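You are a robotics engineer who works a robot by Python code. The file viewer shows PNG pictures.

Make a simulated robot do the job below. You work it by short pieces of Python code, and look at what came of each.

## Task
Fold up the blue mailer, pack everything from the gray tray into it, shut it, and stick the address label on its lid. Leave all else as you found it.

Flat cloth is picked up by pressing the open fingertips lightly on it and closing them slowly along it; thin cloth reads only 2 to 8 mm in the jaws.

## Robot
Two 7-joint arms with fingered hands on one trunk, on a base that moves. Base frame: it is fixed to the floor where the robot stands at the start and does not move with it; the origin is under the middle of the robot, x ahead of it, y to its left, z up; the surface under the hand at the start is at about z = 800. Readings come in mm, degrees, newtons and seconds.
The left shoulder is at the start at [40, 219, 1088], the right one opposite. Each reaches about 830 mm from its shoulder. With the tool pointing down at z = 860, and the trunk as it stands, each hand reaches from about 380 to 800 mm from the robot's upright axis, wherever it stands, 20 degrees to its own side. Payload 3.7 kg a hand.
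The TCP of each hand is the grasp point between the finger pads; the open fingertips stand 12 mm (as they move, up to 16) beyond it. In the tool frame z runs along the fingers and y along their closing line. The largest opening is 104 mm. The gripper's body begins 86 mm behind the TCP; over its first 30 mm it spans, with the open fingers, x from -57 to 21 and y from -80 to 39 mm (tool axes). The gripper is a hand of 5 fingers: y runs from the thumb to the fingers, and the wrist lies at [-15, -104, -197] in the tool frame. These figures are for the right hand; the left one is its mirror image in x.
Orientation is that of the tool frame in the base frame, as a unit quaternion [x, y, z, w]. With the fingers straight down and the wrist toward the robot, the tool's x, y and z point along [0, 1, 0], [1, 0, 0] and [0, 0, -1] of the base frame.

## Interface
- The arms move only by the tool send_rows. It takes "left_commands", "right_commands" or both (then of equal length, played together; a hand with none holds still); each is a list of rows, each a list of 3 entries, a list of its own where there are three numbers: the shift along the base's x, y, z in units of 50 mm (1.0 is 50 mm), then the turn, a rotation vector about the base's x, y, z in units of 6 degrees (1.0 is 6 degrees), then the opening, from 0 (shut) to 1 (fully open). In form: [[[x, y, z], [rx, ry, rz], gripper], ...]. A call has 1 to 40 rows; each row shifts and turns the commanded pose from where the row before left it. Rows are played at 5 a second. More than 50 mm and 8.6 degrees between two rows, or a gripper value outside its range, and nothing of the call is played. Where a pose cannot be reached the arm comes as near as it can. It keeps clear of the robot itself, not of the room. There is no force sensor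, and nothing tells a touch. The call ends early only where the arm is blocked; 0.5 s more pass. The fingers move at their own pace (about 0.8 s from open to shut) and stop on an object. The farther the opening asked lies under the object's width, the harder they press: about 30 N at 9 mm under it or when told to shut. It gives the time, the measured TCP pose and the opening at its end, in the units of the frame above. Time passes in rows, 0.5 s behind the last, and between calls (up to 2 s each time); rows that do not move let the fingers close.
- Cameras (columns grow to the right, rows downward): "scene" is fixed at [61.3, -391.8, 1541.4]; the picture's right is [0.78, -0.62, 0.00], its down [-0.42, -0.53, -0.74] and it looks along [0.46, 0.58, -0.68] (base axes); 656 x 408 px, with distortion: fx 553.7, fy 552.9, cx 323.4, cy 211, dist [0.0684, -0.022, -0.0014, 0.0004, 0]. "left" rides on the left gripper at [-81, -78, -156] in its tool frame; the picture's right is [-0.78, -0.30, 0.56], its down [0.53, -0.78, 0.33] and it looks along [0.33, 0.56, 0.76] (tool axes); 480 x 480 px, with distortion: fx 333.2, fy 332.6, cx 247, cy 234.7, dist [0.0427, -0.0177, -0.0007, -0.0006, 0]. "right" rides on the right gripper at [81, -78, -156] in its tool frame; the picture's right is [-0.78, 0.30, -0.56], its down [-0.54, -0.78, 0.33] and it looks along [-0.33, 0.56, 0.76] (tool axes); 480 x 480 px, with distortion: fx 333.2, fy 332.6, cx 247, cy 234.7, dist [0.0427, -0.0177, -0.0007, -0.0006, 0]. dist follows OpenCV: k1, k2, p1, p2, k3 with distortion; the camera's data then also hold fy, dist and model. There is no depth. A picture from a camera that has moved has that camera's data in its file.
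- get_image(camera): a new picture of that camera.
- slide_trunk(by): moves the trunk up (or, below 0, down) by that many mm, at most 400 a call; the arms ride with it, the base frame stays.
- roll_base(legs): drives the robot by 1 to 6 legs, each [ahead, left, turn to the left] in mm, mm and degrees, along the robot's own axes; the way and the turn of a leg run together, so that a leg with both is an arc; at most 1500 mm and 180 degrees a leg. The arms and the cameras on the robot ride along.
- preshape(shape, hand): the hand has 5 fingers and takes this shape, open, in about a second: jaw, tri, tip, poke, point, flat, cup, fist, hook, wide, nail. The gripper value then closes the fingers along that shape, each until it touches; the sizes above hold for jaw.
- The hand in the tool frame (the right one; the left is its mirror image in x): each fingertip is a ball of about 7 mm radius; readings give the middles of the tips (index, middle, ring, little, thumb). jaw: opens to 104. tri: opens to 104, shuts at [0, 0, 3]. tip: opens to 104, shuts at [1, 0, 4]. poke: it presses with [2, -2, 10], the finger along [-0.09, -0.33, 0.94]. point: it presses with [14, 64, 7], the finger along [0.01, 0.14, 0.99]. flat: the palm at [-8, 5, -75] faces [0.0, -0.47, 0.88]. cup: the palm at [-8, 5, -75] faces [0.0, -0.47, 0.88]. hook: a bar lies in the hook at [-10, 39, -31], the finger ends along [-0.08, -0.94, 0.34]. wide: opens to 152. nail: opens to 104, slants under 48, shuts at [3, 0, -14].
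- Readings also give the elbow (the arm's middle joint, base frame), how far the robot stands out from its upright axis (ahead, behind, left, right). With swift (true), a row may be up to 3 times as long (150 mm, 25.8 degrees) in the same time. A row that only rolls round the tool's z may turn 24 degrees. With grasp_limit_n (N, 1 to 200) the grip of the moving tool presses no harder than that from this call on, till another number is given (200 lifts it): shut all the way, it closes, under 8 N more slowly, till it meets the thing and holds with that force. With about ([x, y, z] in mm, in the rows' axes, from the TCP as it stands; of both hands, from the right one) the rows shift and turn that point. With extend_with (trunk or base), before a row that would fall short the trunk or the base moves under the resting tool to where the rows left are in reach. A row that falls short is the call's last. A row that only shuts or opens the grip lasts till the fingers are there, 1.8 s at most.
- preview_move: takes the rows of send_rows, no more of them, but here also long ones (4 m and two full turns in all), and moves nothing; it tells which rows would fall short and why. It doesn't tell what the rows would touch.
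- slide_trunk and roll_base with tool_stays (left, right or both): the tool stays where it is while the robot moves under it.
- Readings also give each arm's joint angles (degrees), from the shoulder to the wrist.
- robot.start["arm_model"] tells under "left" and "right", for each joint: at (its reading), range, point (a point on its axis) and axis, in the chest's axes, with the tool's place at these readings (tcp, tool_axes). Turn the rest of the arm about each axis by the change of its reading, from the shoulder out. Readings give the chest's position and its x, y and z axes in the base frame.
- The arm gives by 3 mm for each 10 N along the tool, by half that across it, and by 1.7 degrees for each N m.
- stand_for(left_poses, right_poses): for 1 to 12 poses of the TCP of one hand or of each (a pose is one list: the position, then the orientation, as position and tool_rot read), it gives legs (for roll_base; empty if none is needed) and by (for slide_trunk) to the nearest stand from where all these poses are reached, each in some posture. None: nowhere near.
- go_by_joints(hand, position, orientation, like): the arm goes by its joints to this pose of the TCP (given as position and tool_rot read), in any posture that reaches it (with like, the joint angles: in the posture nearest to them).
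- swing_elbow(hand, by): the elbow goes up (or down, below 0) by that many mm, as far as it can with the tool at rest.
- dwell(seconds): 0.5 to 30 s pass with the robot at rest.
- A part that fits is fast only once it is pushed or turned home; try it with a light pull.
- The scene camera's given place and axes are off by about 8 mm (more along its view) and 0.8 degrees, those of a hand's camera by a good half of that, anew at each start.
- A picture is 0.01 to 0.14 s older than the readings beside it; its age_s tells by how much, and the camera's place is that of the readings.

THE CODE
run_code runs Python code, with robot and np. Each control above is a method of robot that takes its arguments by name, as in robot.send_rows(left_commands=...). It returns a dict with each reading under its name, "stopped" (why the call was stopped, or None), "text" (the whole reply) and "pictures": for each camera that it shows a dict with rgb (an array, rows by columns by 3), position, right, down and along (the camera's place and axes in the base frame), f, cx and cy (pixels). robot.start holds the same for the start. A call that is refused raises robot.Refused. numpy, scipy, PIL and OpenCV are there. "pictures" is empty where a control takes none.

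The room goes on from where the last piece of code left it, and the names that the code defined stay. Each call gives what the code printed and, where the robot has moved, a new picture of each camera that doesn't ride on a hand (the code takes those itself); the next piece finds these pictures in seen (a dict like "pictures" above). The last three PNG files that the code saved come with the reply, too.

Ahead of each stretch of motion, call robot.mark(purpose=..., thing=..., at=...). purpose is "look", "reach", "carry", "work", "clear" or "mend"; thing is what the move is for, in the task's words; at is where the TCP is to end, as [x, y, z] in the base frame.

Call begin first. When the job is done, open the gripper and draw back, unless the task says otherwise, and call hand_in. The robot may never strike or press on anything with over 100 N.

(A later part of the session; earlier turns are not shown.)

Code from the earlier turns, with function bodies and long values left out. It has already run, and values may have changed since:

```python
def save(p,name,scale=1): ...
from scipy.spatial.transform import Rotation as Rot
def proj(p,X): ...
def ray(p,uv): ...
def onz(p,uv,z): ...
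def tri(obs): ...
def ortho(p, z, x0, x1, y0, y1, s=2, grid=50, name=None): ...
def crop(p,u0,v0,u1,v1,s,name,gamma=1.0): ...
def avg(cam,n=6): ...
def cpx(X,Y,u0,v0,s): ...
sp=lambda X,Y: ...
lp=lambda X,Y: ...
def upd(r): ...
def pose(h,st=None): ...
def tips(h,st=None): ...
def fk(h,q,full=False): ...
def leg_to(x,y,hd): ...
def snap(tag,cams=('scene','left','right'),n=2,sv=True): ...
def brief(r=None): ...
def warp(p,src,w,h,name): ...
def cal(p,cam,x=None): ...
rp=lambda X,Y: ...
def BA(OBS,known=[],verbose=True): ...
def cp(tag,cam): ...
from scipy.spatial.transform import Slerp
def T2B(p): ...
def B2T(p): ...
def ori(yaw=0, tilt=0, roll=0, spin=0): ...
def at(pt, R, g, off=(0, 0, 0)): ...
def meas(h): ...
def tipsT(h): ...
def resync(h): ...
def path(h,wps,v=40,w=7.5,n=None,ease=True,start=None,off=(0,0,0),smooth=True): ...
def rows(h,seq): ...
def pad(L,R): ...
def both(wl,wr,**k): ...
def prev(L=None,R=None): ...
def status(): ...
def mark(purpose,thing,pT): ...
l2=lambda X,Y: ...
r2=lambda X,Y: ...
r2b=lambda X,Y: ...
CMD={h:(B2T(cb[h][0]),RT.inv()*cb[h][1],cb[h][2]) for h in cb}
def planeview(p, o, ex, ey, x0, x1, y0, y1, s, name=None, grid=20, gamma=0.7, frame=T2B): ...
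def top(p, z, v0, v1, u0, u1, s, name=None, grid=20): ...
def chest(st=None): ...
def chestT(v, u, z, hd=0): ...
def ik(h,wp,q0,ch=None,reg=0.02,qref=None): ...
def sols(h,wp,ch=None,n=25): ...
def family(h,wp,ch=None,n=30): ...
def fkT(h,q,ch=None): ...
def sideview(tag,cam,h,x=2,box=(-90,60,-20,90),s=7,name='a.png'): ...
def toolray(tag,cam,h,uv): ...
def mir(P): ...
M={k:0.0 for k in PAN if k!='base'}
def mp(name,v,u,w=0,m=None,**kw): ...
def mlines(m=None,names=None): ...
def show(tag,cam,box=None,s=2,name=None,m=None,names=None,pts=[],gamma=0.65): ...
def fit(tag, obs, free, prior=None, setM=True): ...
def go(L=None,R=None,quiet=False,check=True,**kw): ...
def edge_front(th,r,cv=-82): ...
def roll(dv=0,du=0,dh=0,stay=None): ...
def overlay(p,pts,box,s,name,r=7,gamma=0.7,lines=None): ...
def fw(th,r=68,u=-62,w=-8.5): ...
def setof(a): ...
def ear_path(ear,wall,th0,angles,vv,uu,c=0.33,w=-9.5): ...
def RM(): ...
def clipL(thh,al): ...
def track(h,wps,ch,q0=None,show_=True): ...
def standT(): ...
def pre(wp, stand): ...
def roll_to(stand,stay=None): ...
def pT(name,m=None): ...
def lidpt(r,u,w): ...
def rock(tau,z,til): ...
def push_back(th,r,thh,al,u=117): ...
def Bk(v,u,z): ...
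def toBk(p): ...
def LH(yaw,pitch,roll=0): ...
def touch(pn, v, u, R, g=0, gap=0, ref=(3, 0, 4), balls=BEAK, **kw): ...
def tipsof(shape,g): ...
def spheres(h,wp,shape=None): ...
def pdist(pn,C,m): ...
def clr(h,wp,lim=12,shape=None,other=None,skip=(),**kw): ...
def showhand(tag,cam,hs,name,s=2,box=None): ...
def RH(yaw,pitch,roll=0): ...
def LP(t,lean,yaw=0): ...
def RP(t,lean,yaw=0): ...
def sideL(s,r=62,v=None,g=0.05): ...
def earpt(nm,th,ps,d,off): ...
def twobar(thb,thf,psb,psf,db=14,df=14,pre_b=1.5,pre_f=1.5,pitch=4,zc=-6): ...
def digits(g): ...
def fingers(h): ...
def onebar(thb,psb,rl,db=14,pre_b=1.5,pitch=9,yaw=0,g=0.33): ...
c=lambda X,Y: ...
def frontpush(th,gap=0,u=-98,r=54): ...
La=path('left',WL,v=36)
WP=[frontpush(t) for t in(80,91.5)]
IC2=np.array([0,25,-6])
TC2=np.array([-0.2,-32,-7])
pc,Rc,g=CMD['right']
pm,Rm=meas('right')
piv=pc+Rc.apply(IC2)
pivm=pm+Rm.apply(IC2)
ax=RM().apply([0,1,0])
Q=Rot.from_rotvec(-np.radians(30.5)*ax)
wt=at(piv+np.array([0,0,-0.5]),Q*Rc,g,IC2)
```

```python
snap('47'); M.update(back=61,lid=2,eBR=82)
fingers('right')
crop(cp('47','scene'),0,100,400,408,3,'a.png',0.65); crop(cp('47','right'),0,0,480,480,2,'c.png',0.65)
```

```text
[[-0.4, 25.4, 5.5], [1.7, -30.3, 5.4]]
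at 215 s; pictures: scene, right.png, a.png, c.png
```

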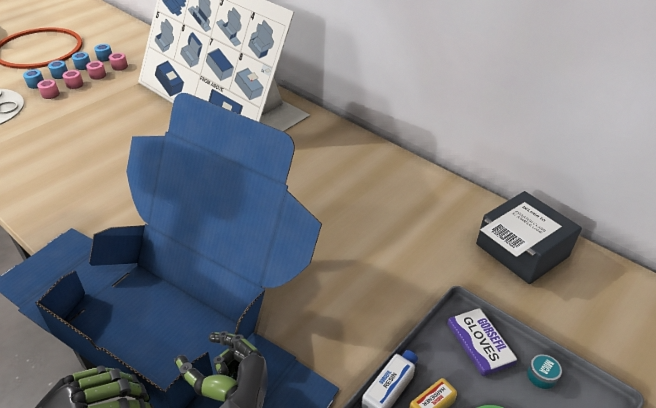

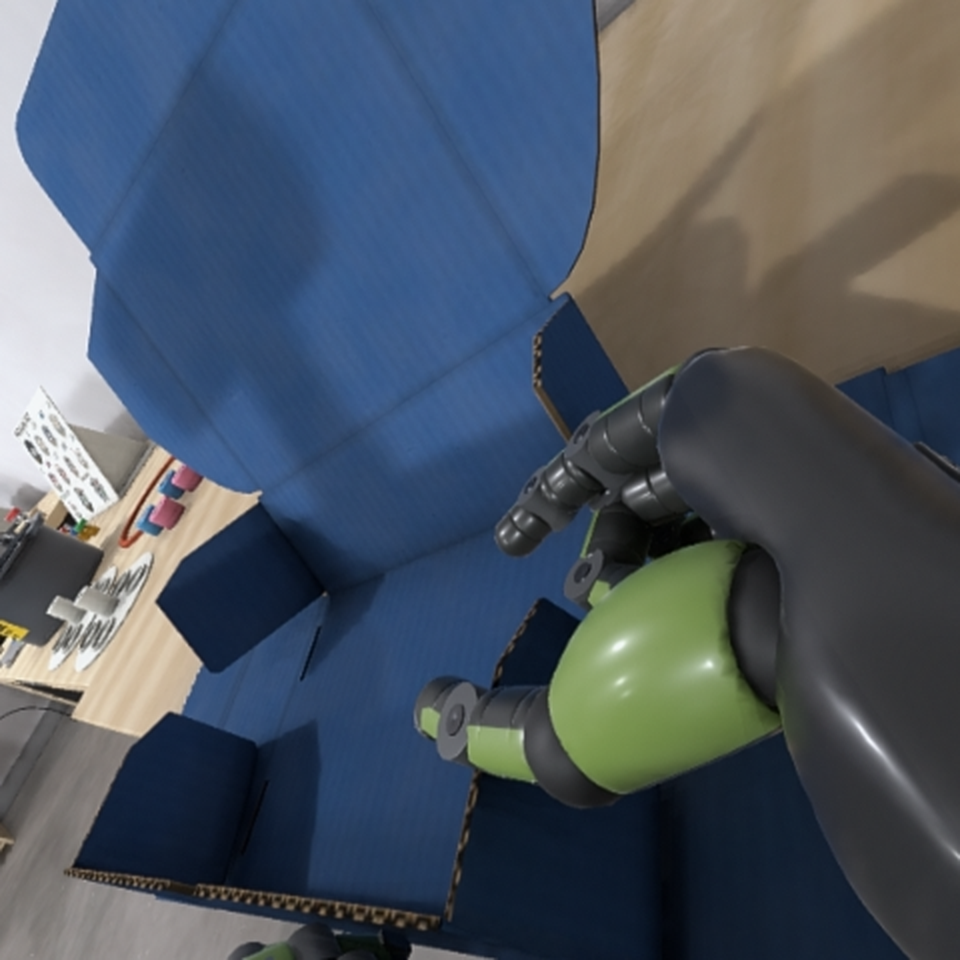

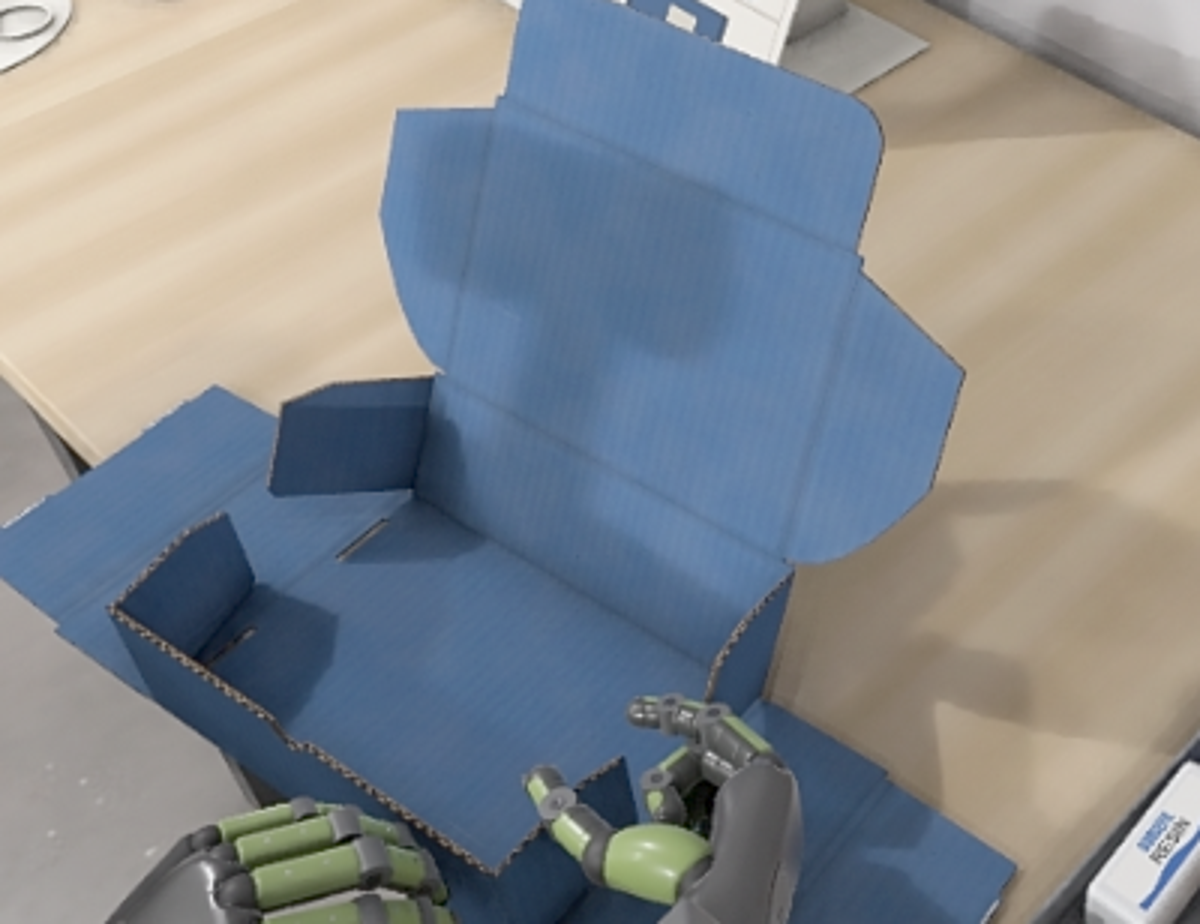

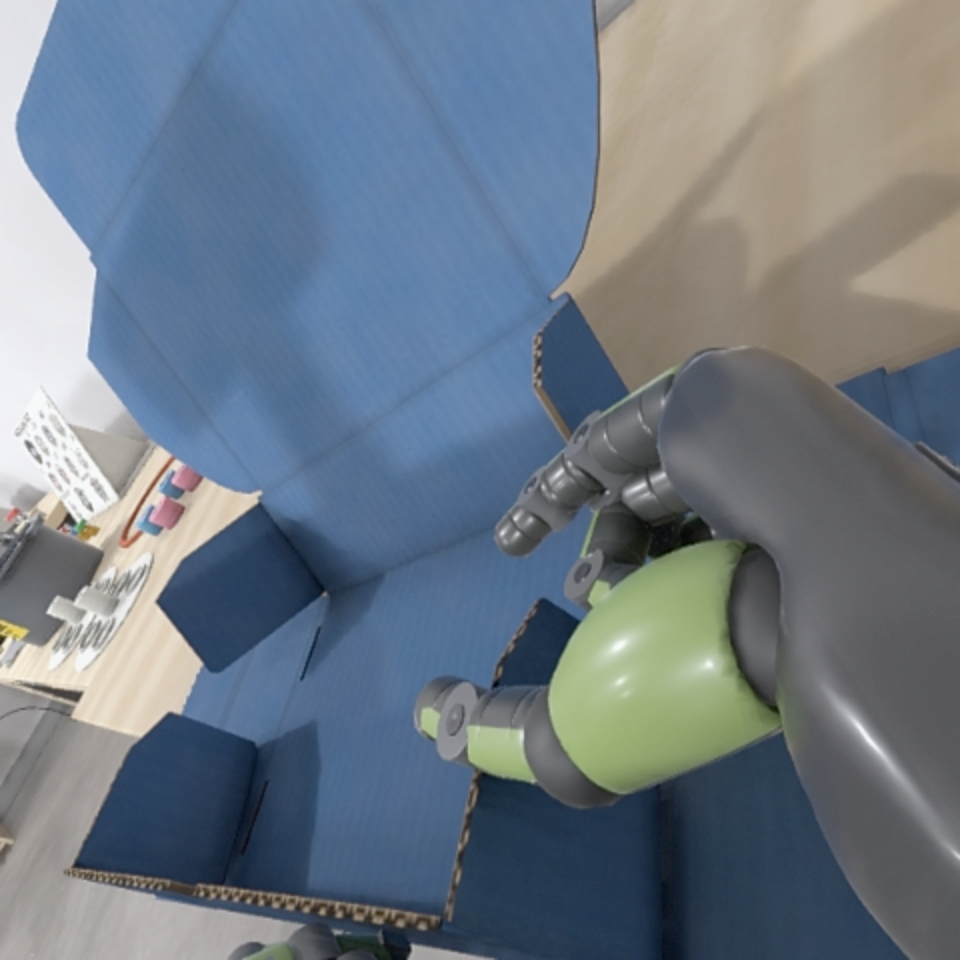

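```python
c=lambda X,Y:cpx(X,Y,0,100,3)
obs=[('scene','flR',301.5,-190,c(964,374)),('scene','flL',301.5,190,c(398,110)),('scene','iL',79.6,293,c(216,385)),('scene','iR',79.6,-293,c(1015,866)),('scene','base',85.5,131,c(414,491)),('scene','base',85.5,-131,c(763,699)),
('scene','front',-163.5,129.5,c(110,609)),('scene','front',-163.5,-129.5,c(497,872)),('scene','back',163.5,-129.5,c(793,570)),('scene','eFR',-146,-210,c(623,759)),('scene','eFL',-146,210,c(226,514)),('scene','eBL',146,210,c(281,406)),('scene','eBR',146,-210,c(713,668)),
('right','eBR',146,-210,lp(536,388)),('right','eFR',-146,-210,lp(538,600)),('right','back',163.5,-129.5,lp(567,294)),('right','front',-163.5,-129.5,lp(445,925)),('scene','sL',-86.5,210,c(56,630))]
fit('47',obs,['dv','du','yaw','back','lid','front','eFR','eBR','eFL','eBL','sL'])
show('47','scene',(0,100,400,408),3,'a.png'); show('47','right',None,2,'c.png')
```

```text
{'dv': -162.9, 'du': -23.5, 'yaw': 6.4, 'back': 61.5, 'lid': 0.2, 'front': 89.8, 'eFR': 91.8, 'eBR': 78.4, 'eFL': 76.7, 'eBL': 68.8, 'sL': -1.6} res [1.  1.4 0.8 0.4 1.3 0.6 1.9 2.4 0.5 1.3 0.8 1.3 2.1 1.7 0.8 1.8 1.7 1.5]
at 215 s; pictures: a.png, c.png
```

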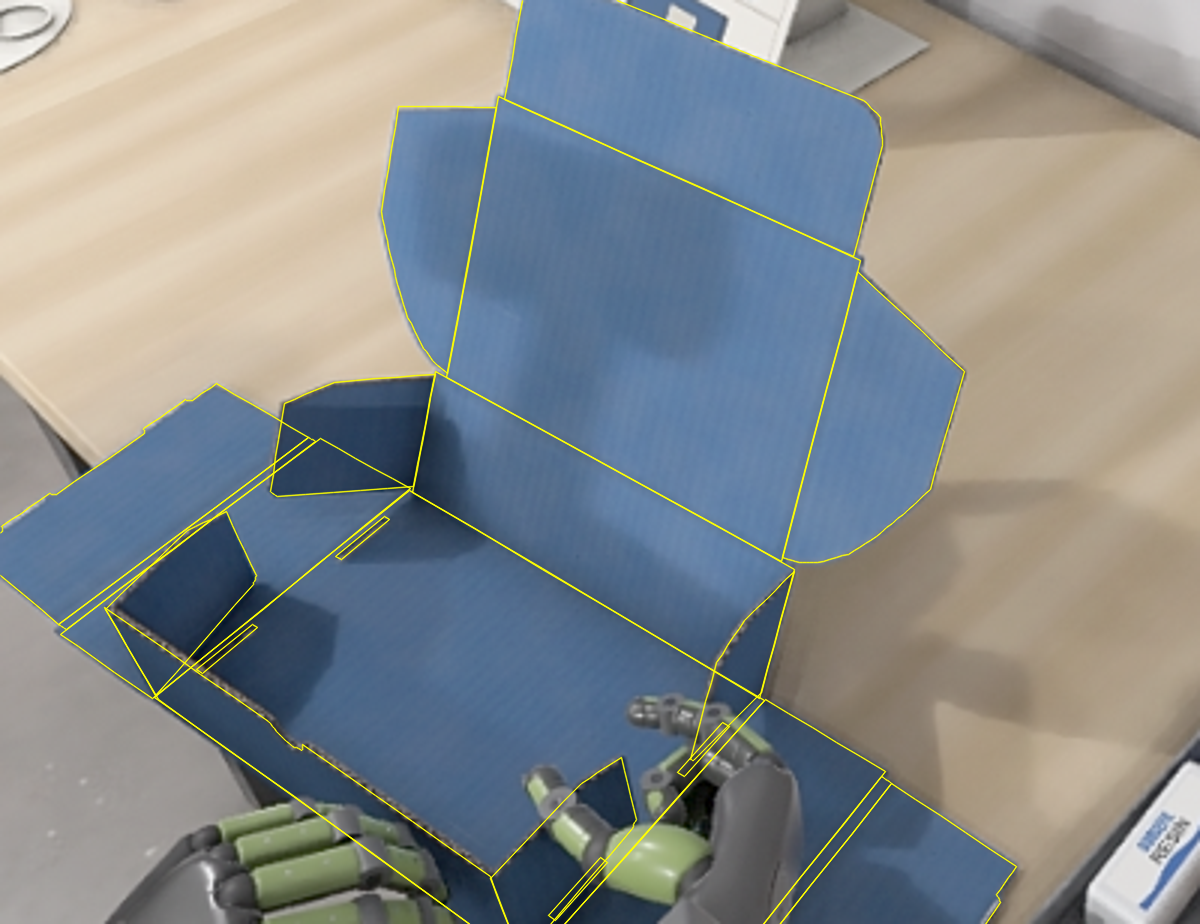

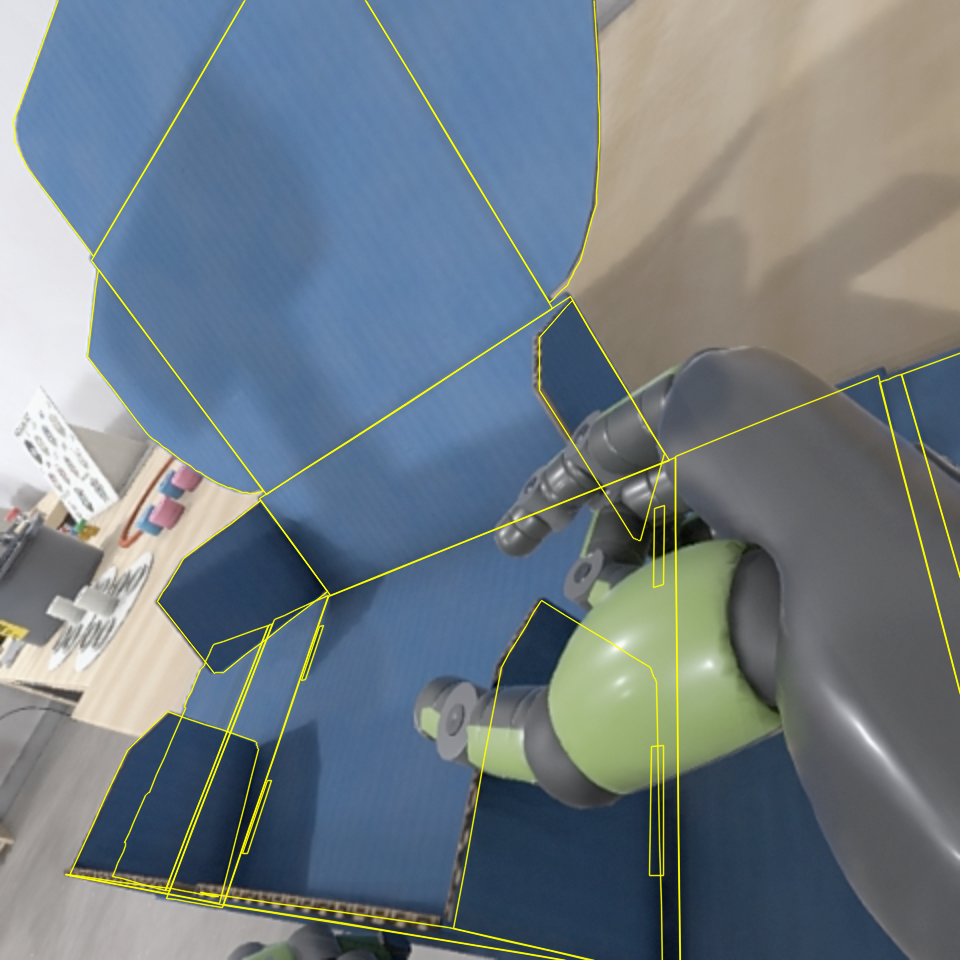

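```python
IC0=np.array([0.5,11,-6]); TC0=np.array([0,-17,-6])
def shutbar(thb,psb,rl=0,db=13,pre_b=2,pitch=12):
    A=earpt('eBR',thb,psb,db,8-pre_b); return at(A,RH(0,pitch,rl),0,IC0)
pr=CMD['right']; w0=shutbar(61.5,79,2,pre_b=-9)
Lr=path('left',[frontpush(69,4)],n=3,ease=False)
Rr=[pr]+path('right',[(pr[0]+RM().apply([-3,-3,20]),pr[1],0.33),at(Bk(12,-132,112),RH(0,11,3),0.33)],v=14,ease=False)
for a in Rr: print(np.round(toBk(a[0])),clr('right',a,front=72))
Rs=path('right',[w0],n=4,start=Rr[-1]); Rs=[(a[0],a[1],0.) for a in Rs]
for a in Rs: print(np.round(toBk(a[0])),clr('right',a,front=72))
mark('mend','right ears of the mailer',w0[0])
if go(Lr,Rr,quiet=True): go(None,Rs,grasp_limit_n=10)
M.update(front=70,eFR=88)
snap('48'); fingers('right'); show('48','scene',(0,100,400,408),3,'a.png'); show('48','right',None,2,'c.png')
```

```text
[  -9. -124.   68.] eFR:th5 -4, eBR:idx4 7
[ -12. -126.   82.] eFR:th5 -2
[ -11. -128.   94.] eFR:th6 4
[  -3. -130.  104.] 
[  12. -132.  112.] 
[  17. -133.  111.] 
[  30. -135.  110.] 
[  42. -137.  108.] 
[  47. -138.  107.] eBR:idx6 11
t 218.8 stopped None base [-353.3, 118.7, 11.7] chest z 1090.8
left T [-283.4 -143.7   38.1] dev [0.8 1.1 0.4] rot [-0.   0.   0.1] w 9.5 q [53, 1, -110, 103, -50, -92, 98]
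    idx [-277.8 -152.6   46.3] mid [-271.7 -136.1   45.9] thumb [-286.4 -142.3   26.1] tool [-6.2, 11.2, 3.6] [0.2, -12.2, 2.7]
right T [-100.4 -153.8  106.6] dev [-0.1  1.8 -0.5] rot [-0.5  0.3  0.3] w 2.9 q [35, 27, -7, 73, 97, -67, 18]
    idx [ -96.1 -148.7  107.8] mid [ -99.8 -201.7  109.1] thumb [-112.8 -152.1  107.3] tool [2.3, 4.8, 4.2] [0.9, -12.1, 2.9]
[[1.5, 5.0, 2.7], [-0.5, -12.4, 1.5]]
at 219 s; pictures: scene, right.png, a.png, c.png
```

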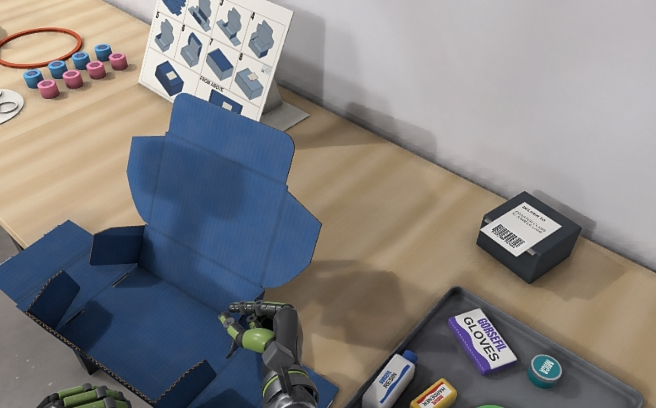

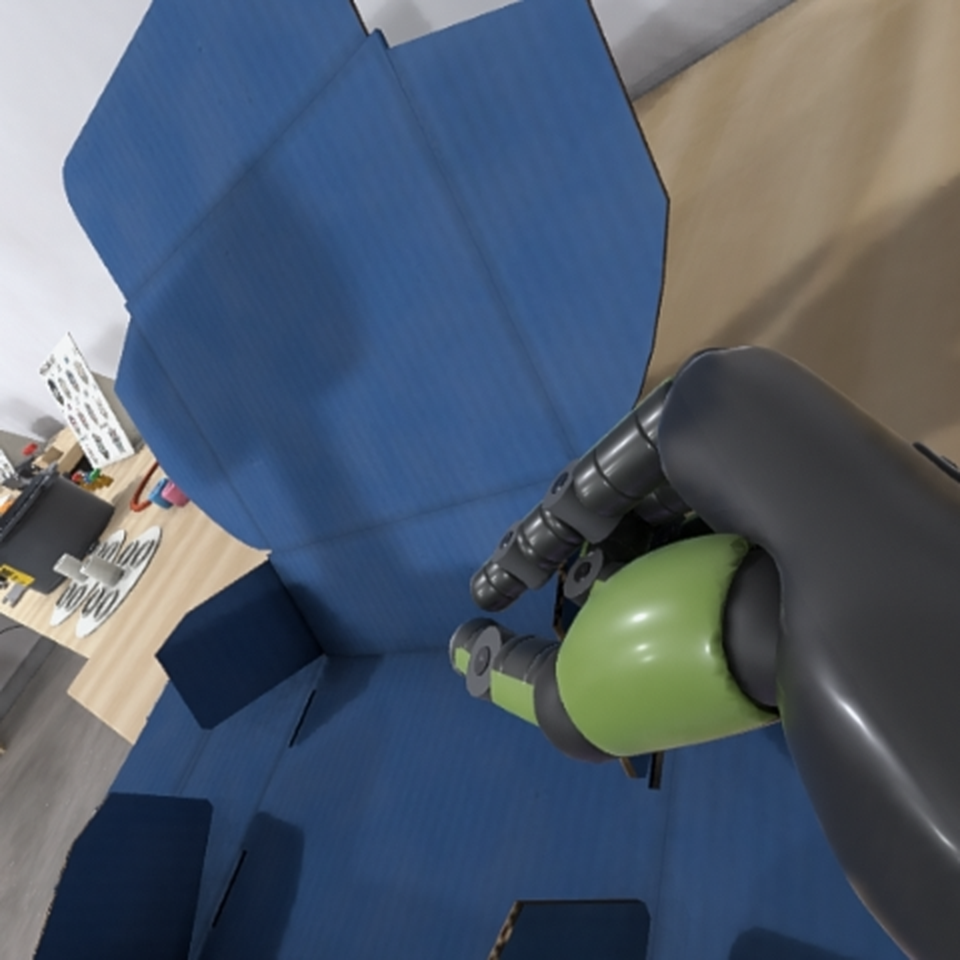

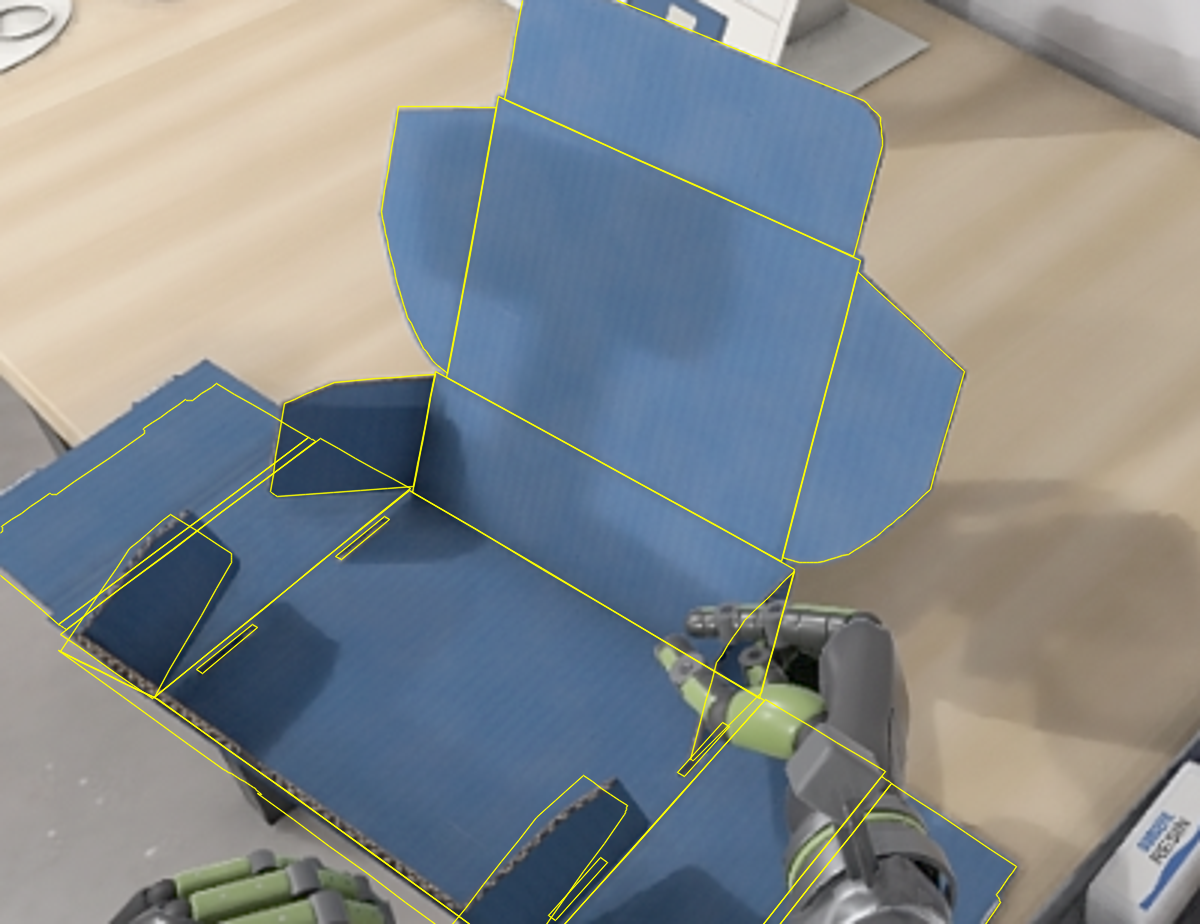

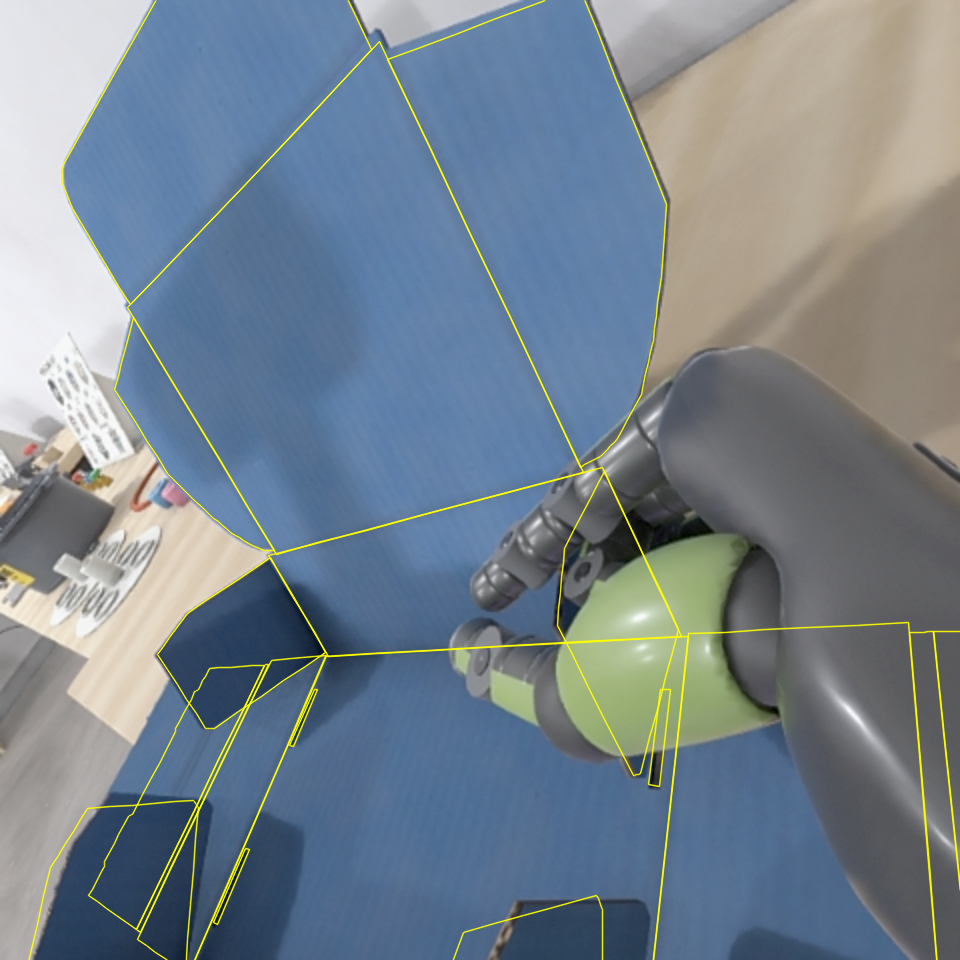

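```python
fit('48',[('scene','front',-163.5,129.5,c(79,634)),('scene','eFR',-146,-210,c(614,780)),('right','eFR',-146,-210,lp(518,902)),('right','eFR',-92,-210,lp(645,902)),('scene','iL',79.6,293,c(206,359))],['front','eFR','sL'])
if 70<M['front']<86 and 78<M['eFR']<96:
    IC0=np.array([1.5,9.5,-6]); TC0=np.array([0,-21,-6])
    w1=shutbar(61.5,79,2,db=14,pre_b=2)
    TB=[(68,82,2,2.5),(76,85,2,3),(84,87,1.5,3),(91.5,88,0,3.5)]
    WD=[shutbar(t,p_,rl,db=14,pre_b=pb) for t,p_,rl,pb in TB]
    for b in WD: print(np.round(toBk(b[0]+b[1].apply(IC0))),np.round(toBk(b[0]+b[1].apply(TC0))))
    print(np.round(toBk(earpt('eFR',91.5,88,14,8.8))))
    R1=path('right',[w1],n=3,ease=False); L1=path('left',[frontpush(M['front'],1)],n=3,ease=False)
    R2=path('right',WD,v=7,start=w1); L2=path('left',[frontpush(85),frontpush(91)],n=len(R2)-3,start=L1[-1],ease=False)
    mark('work','front and back walls of the mailer',WD[-1][0])
    go(L1+L2,R1+R2)
    M.update(back=92,lid=-1,front=91,eBR=88,eFR=88,sL=0)
    snap('49'); fingers('right'); show('49','scene',(0,100,400,408),3,'a.png'); show('49','right',None,2,'c.png')
```

```text
{'front': 77.2, 'eFR': 81.0, 'sL': 6.2} res [1.5 0.6 1.5 1.8 0.3]
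[  48. -139.   94.] [  17. -139.   93.]
[  35. -136.   87.] [   4. -136.   87.]
[  23. -133.   79.] [  -7. -133.   79.]
[  14. -132.   70.] [ -17. -132.   68.]
[ -12. -132.   74.]
t 221.9 stopped None base [-353.3, 118.7, 11.7] chest z 1090.3
left T [-259.6 -141.1   48.6] dev [0.7 1.  0.8] rot [-0.   0.   0.1] w 9.5 q [56, 2, -108, 102, -47, -89, 100]
    idx [-254.  -150.    56.8] mid [-247.9 -133.5   56.4] thumb [-262.7 -139.7   36.6] tool [-6.2, 11.2, 3.6] [0.2, -12.2, 2.7]
right T [-143.1 -150.1   68.5] dev [ 1.4 -1.4  1.3] rot [-0.5 -0.2  0. ] w 0.0 q [24, 27, -4, 82, 98, -64, 14]
    idx [-139.4 -145.3   71.1] mid [-138.5 -209.9   73.8] thumb [-149.  -148.3   68.4] tool [3.5, 4.2, 3.7] [0.4, -5.7, 2.4]
[[1.2, 2.4, 6.2], [-0.3, -6.8, 4.2]]
at 222 s; pictures: scene, right.png, a.png, c.png
```

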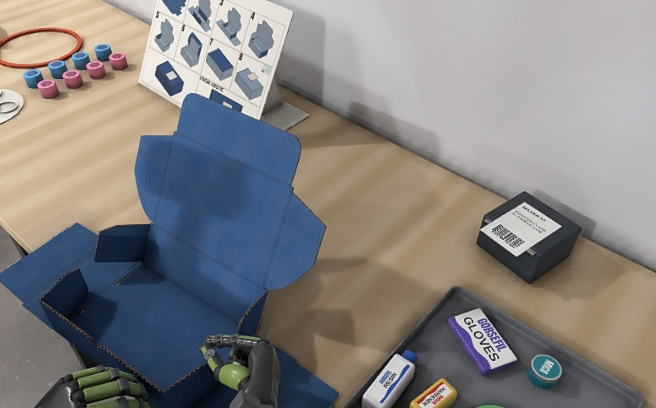

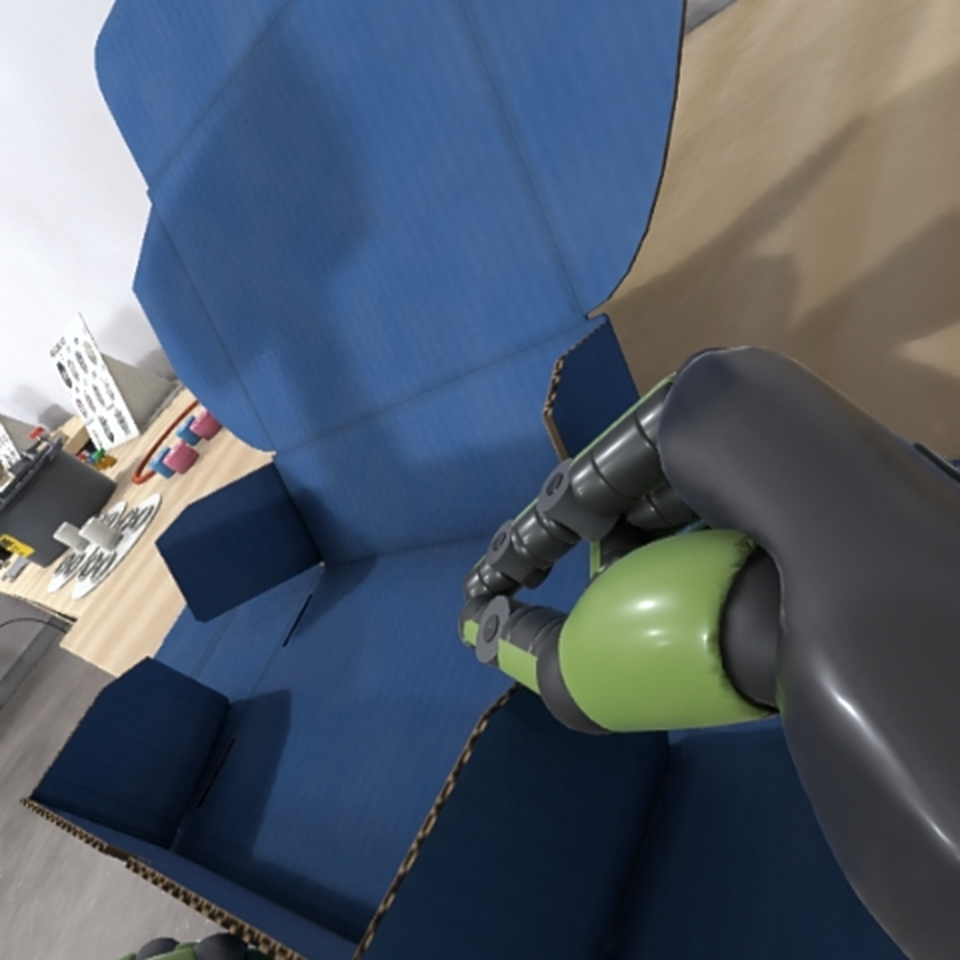

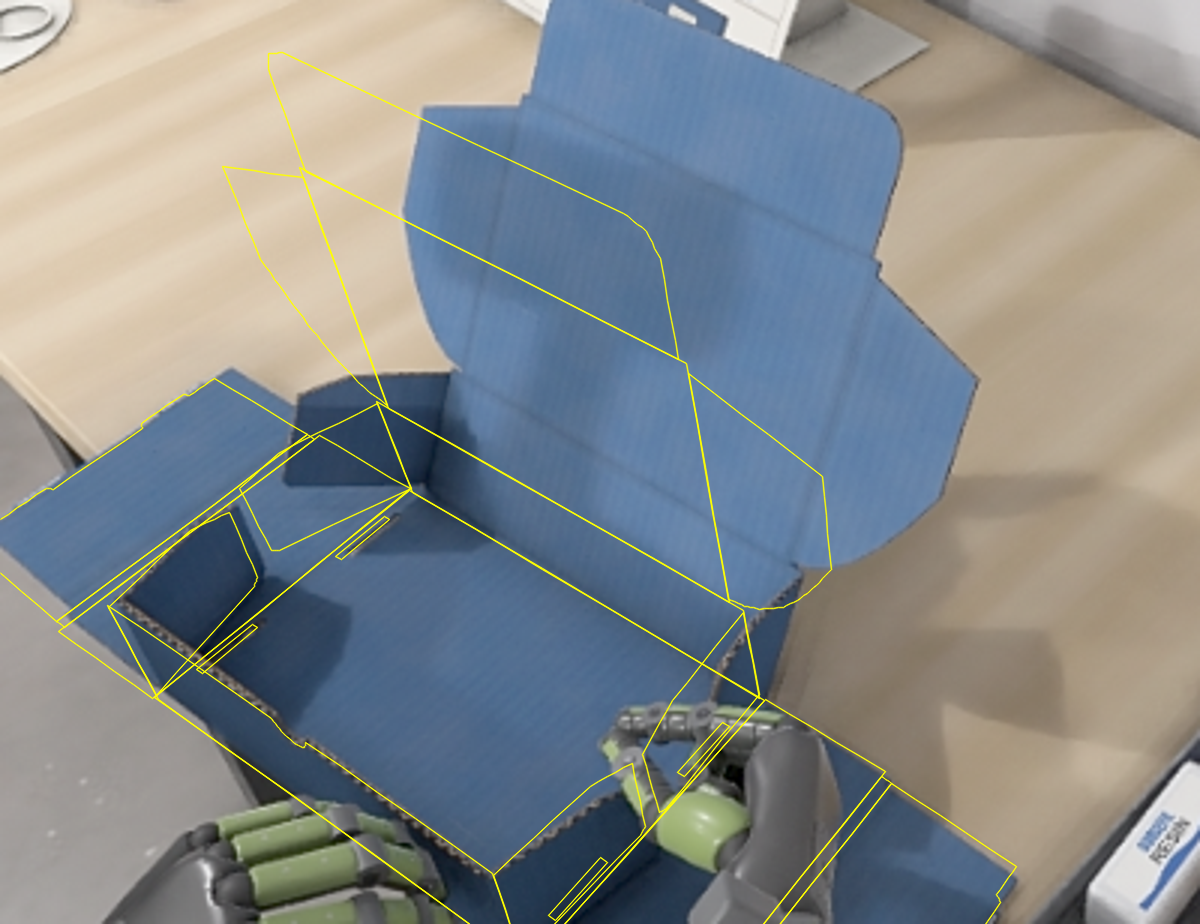

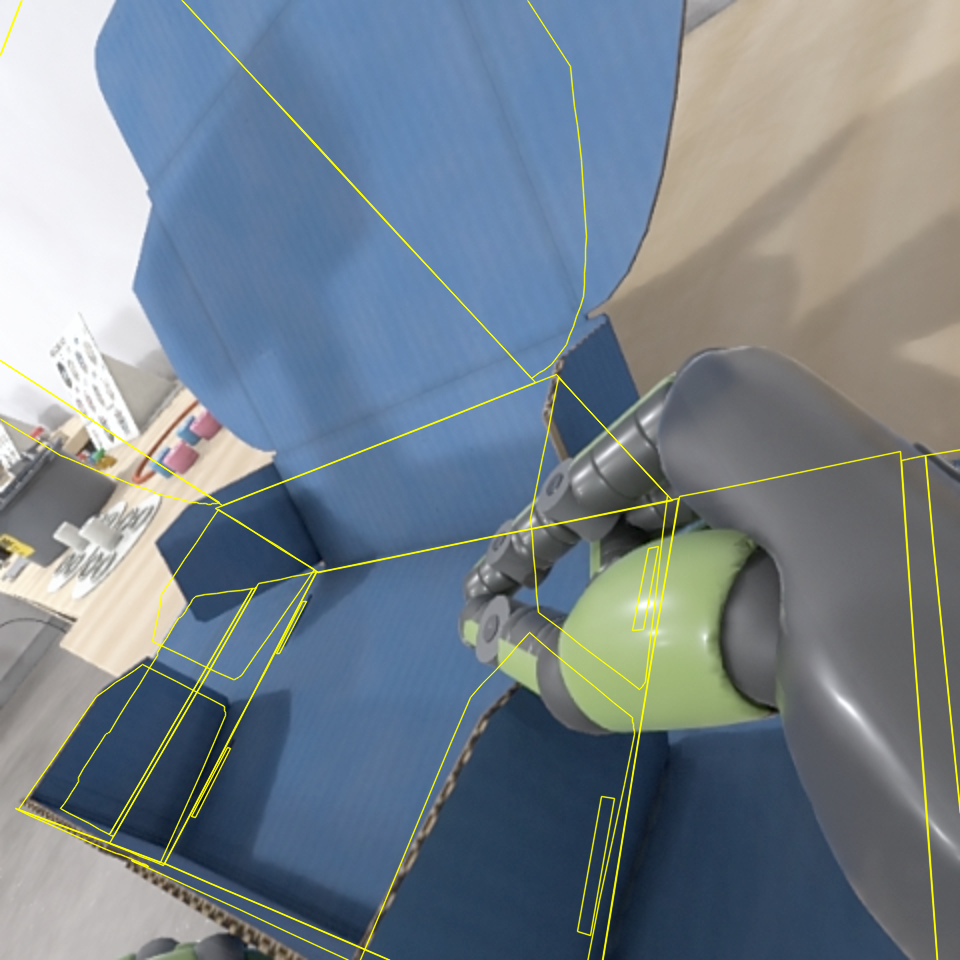

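```python
M.update(back=58,lid=0,eBR=80,front=91)
obs=[('scene','flR',301.5,-190,c(978,381)),('scene','flL',301.5,190,c(424,107)),('scene','iL',79.6,293,c(231,368)),('scene','iR',79.6,-293,c(1016,879)),('scene','base',85.5,131,c(427,483)),
('scene','front',-163.5,129.5,c(119,600)),('scene','front',-163.5,-129.5,c(496,875)),('scene','back',163.5,-129.5,c(802,571)),('scene','eFL',-146,210,c(238,508)),('scene','eBL',146,210,c(299,397)),
('right','eBR',146,-210,lp(546,413)),('right','back',163.5,-129.5,lp(606,315)),('right','eFR',-158.3,-185.5,lp(484,714)),('right','front',-163.5,129.5,lp(25,800)),('right','base',85.5,131,lp(323,564)),('right','eFL',-146,210,lp(148,657)),('right','eBL',146,210,lp(157,543))]
fit('49',obs,['dv','du','yaw','back','lid','front','eFR','eBR','eFL','eBL'])
show('49','right',None,2,'c.png'); show('49','scene',(150,270,300,408),7,'a.png')
pm,Rm=meas('right'); print('TCP',np.round(toBk(pm),1),'tips',np.round(toBk(tipsT('right')[0]),1),np.round(toBk(tipsT('right')[4]),1))
for d in(0,14,27): print('ear in tool',np.round(Rm.inv().apply(earpt('eFR',M['front'],M['eFR'],d,0)-pm),1))
planeview(cp('49','scene'),(0,0,0),(0,1,0),(0,0,1),-70,60,-90,30,7,'b.png',10,0.55,frame=lambda X:pose('right')[0]+pose('right')[1].apply(X+np.array([0,0,0])))
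```

```text
{'dv': -161.1, 'du': -25.8, 'yaw': 5.0, 'back': 60.2, 'lid': -0.1, 'front': 90.2, 'eFR': 81.5, 'eBR': 78.8, 'eFL': 76.3, 'eBL': 68.7} res [0.5 0.9 1.3 0.5 2.3 1.2 2.5 1.4 0.3 0.3 0.9 1.1 1.8 1.9 0.4 1.2 1.9]
TCP [   7.1 -125.3   68.5] tips [  11.2 -120.8   71.1] [   1.4 -123.    68.4]
ear in tool [-10.5 -13.3 -13.8]
ear in tool [ -3.8 -25.5 -13.1]
ear in tool [  2.4 -37.  -12.4]
at 222 s; pictures: c.png, a.png, b.png
```

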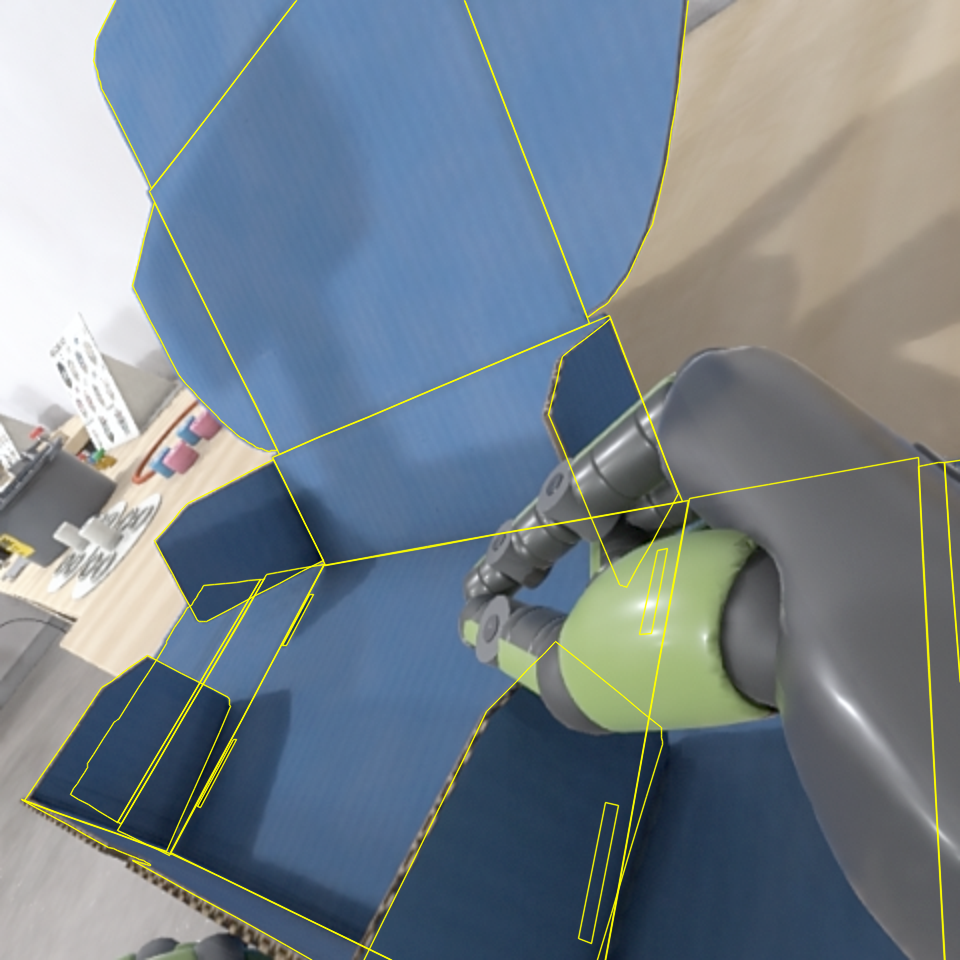

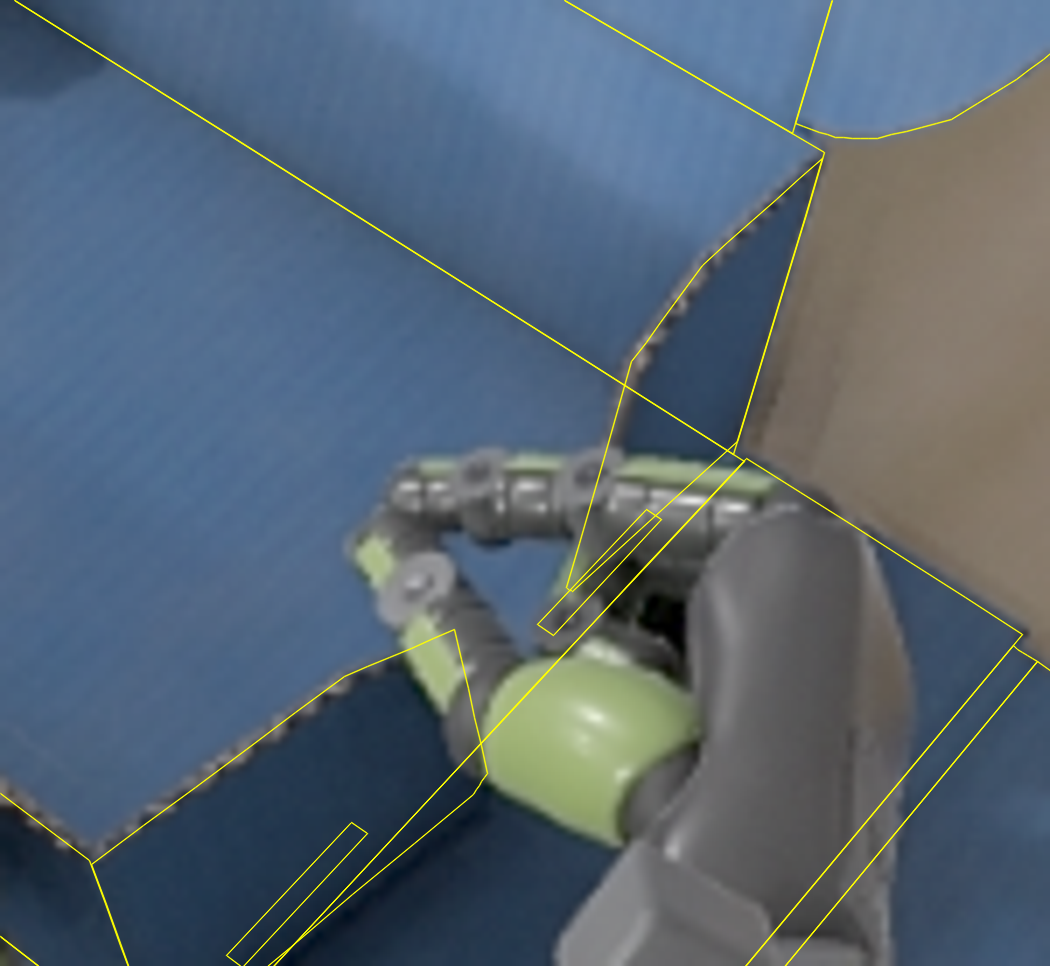

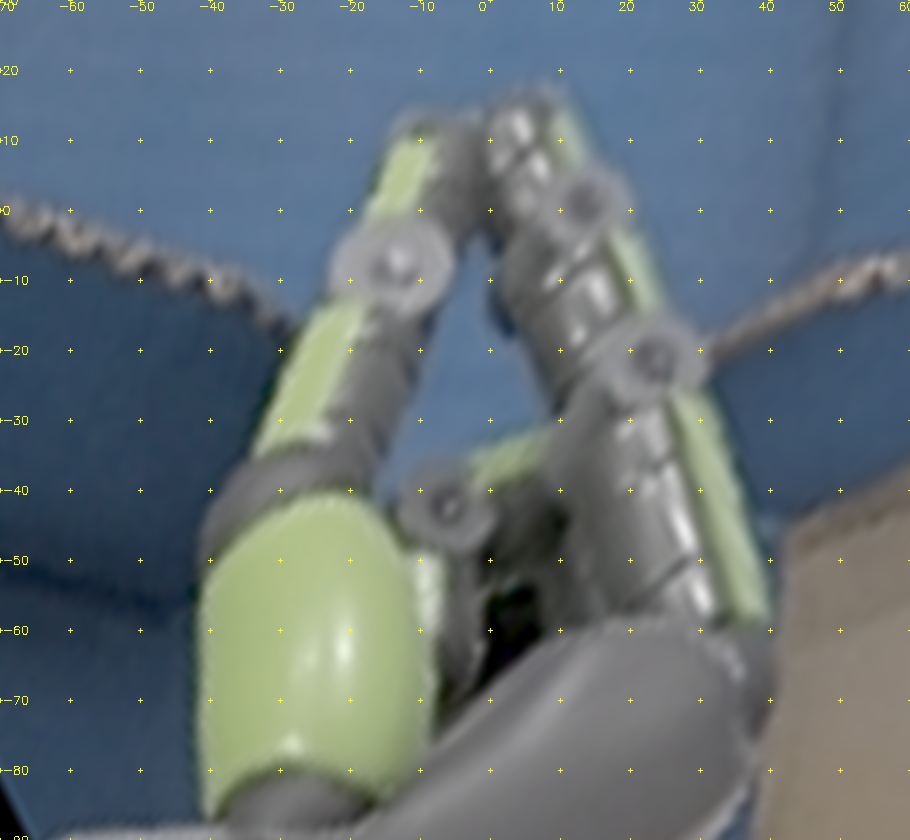

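```python
resync('right'); pr=CMD['right']; print('cmd',np.round(toBk(pr[0]),1))
M.update(sL=0)
RB=RH(0,12,0)
def rp(v,z,u=-125.5): return at(Bk(v,u,z),RB,0)
Rs1=path('right',[rp(-4,73),rp(-14,75.5)],v=7,ease=False)
LC=np.array([43,13,-24.])
def chop(th,pre=2.5,s=40,ps=69,rl=0,g=0.08):
    return at(mp('eBL',85.5+73.8+7.5-pre,129.5+s,0,eBL=ps,back=th),LH(0,12,rl),g,LC)
WL=[at(Bk(-132,-98,55),RM()*ori(-30,62),0.08),at(Bk(-145,-20,115),Slerp([0,1],Rot.concatenate([RM()*ori(-30,62),LH(0,12,0)]))(0.45),0.08),at(Bk(-60,92,165),LH(8,14,-8),0.08),at(Bk(55,118,152),LH(0,12,0),0.08),chop(60,-6)]
La=path('left',WL,v=42)+[chop(60,2)]
for a in La: print(np.round(toBk(a[0])),clr('left',a))
TH_=[(68,2.5),(76,2.5),(84,2.5),(91.5,2.5)]
WC=[chop(t,p_) for t,p_ in TH_]
for (t,p_),a in zip(TH_,WC): print(t,np.round(toBk(a[0])),clr('left',a,back=t))
print(clr('right',Rs1[-1],back=80),'|',clr('right',Rs1[-1],back=88))
r=prev(La+path('left',WC,v=8,start=La[-1]))
```

```text
cmd [   7.1 -125.3   68.5]
[-128. -101.   53.] 
[-136.  -90.   62.] 
[-141.  -77.   73.] 
[-144.  -63.   85.] 
[-146.  -49.   96.] 
[-146.  -34.  106.] 
[-145.  -18.  116.] 
[-139.    2.  128.] 
[-127.   24.  140.] 
[-110.   47.  151.] 
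[-91.  68. 160.] 
[-69.  86. 164.] 
[-43. 100. 164.] 
[ -3. 112. 161.] 
[ 40. 118. 155.] 
[ 70. 116. 144.] 
[ 84. 111. 132.] eBL:lit5 8
[ 80. 111. 125.] eBL:lit5 0
68 [ 67. 111. 125.] eBL:lit5 -1
76 [ 55. 111. 124.] eBL:lit5 -2
84 [ 44. 111. 120.] eBL:lit5 -2
91.5 [ 33. 111. 116.] flL:idx0 6, eBL:lit5 -3
eFR:th5 -5, eBR:mid2 9 | eFR:th5 -5, eBR:mid2 8
every row is in reach
left fingertips at the last pose, as now bent (base frame): [[182.0, 294.0, 922.0], [181.0, 297.0, 905.0], [178.0, 304.0, 889.0], [177.0, 319.0, 878.0], [159.0, 289.0, 916.0]]
at 222 s; pictures: scene
```

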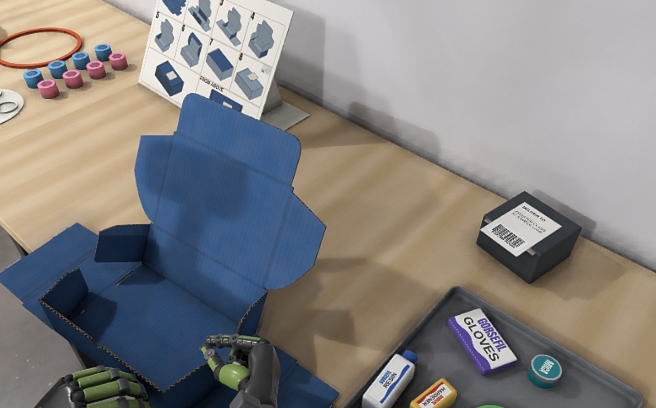

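```python
def chop(th,pre=2.5,s=43,ps=69,rl=0,g=0.08):
    return at(mp('eBL',85.5+73.6+7.5-pre,129.5+s,0,eBL=ps,back=th),LH(8,12,rl),g,LC)
WL[3]=at(Bk(55,116,152),LH(8,12,0),0.08); WL[4]=chop(60,-6)
La=path('left',WL,v=42)
mark('work','front-right ear of the mailer',Rs1[-1][0])
if go(None,Rs1):
    mark('reach','back-left ear of the mailer',La[-1][0])
    go(La)
snap('50'); show('50','scene',(0,100,400,408),3,'a.png'); show('50','left',None,2,'b.png'); show('50','right',None,2,'c.png')
```

```text
t 223.1 stopped None base [-353.3, 118.7, 11.7] chest z 1089.6
left T [-261.5 -141.8   50.1] dev [-1.2  0.2  2.3] rot [0.  0.1 0.2] w 9.5 q [56, 2, -108, 102, -47, -90, 99]
    idx [-255.9 -150.7   58.3] mid [-249.8 -134.2   57.9] thumb [-264.6 -140.4   38.1] tool [-6.2, 11.2, 3.6] [0.2, -12.2, 2.7]
right T [-165.3 -151.3   74.9] dev [-1.1  0.8 -0.6] rot [-0.1  0.1  0.3] w 0.0 q [19, 29, -2, 89, 98, -62, 18]
    idx [-161.5 -146.5   77.5] mid [-162.  -211.2   79.8] thumb [-170.5 -149.8   75.1] tool [3.5, 4.2, 3.7] [0.6, -5.1, 1.8]
t 227.6 stopped None base [-353.3, 118.7, 11.7] chest z 1089.3
left T [-83.7  93.5 136.7] dev [1.4 1.3 3.1] rot [-0.   0.2 -0.3] w 9.5 q [64, 49, -77, 98, 12, -10, 144]
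    idx [-71.7  91.3 142.2] mid [-73.1  94.8 124.8] thumb [-95.   88.3 136. ] tool [-6.4, 11.2, 3.5] [0.2, -12.2, 2.7]
right T [-166.5 -149.8   74.8] dev [-2.3  2.3 -0.7] rot [-0.2  0.2  0.3] w 0.0 q [19, 29, -2, 89, 98, -62, 18]
    idx [-162.7 -145.    77.4] mid [-163.2 -209.7   79.8] thumb [-171.7 -148.4   75. ] tool [3.5, 4.2, 3.7] [0.6, -5.1, 1.8]
at 228 s; pictures: scene, a.png, b.png, c.png
```

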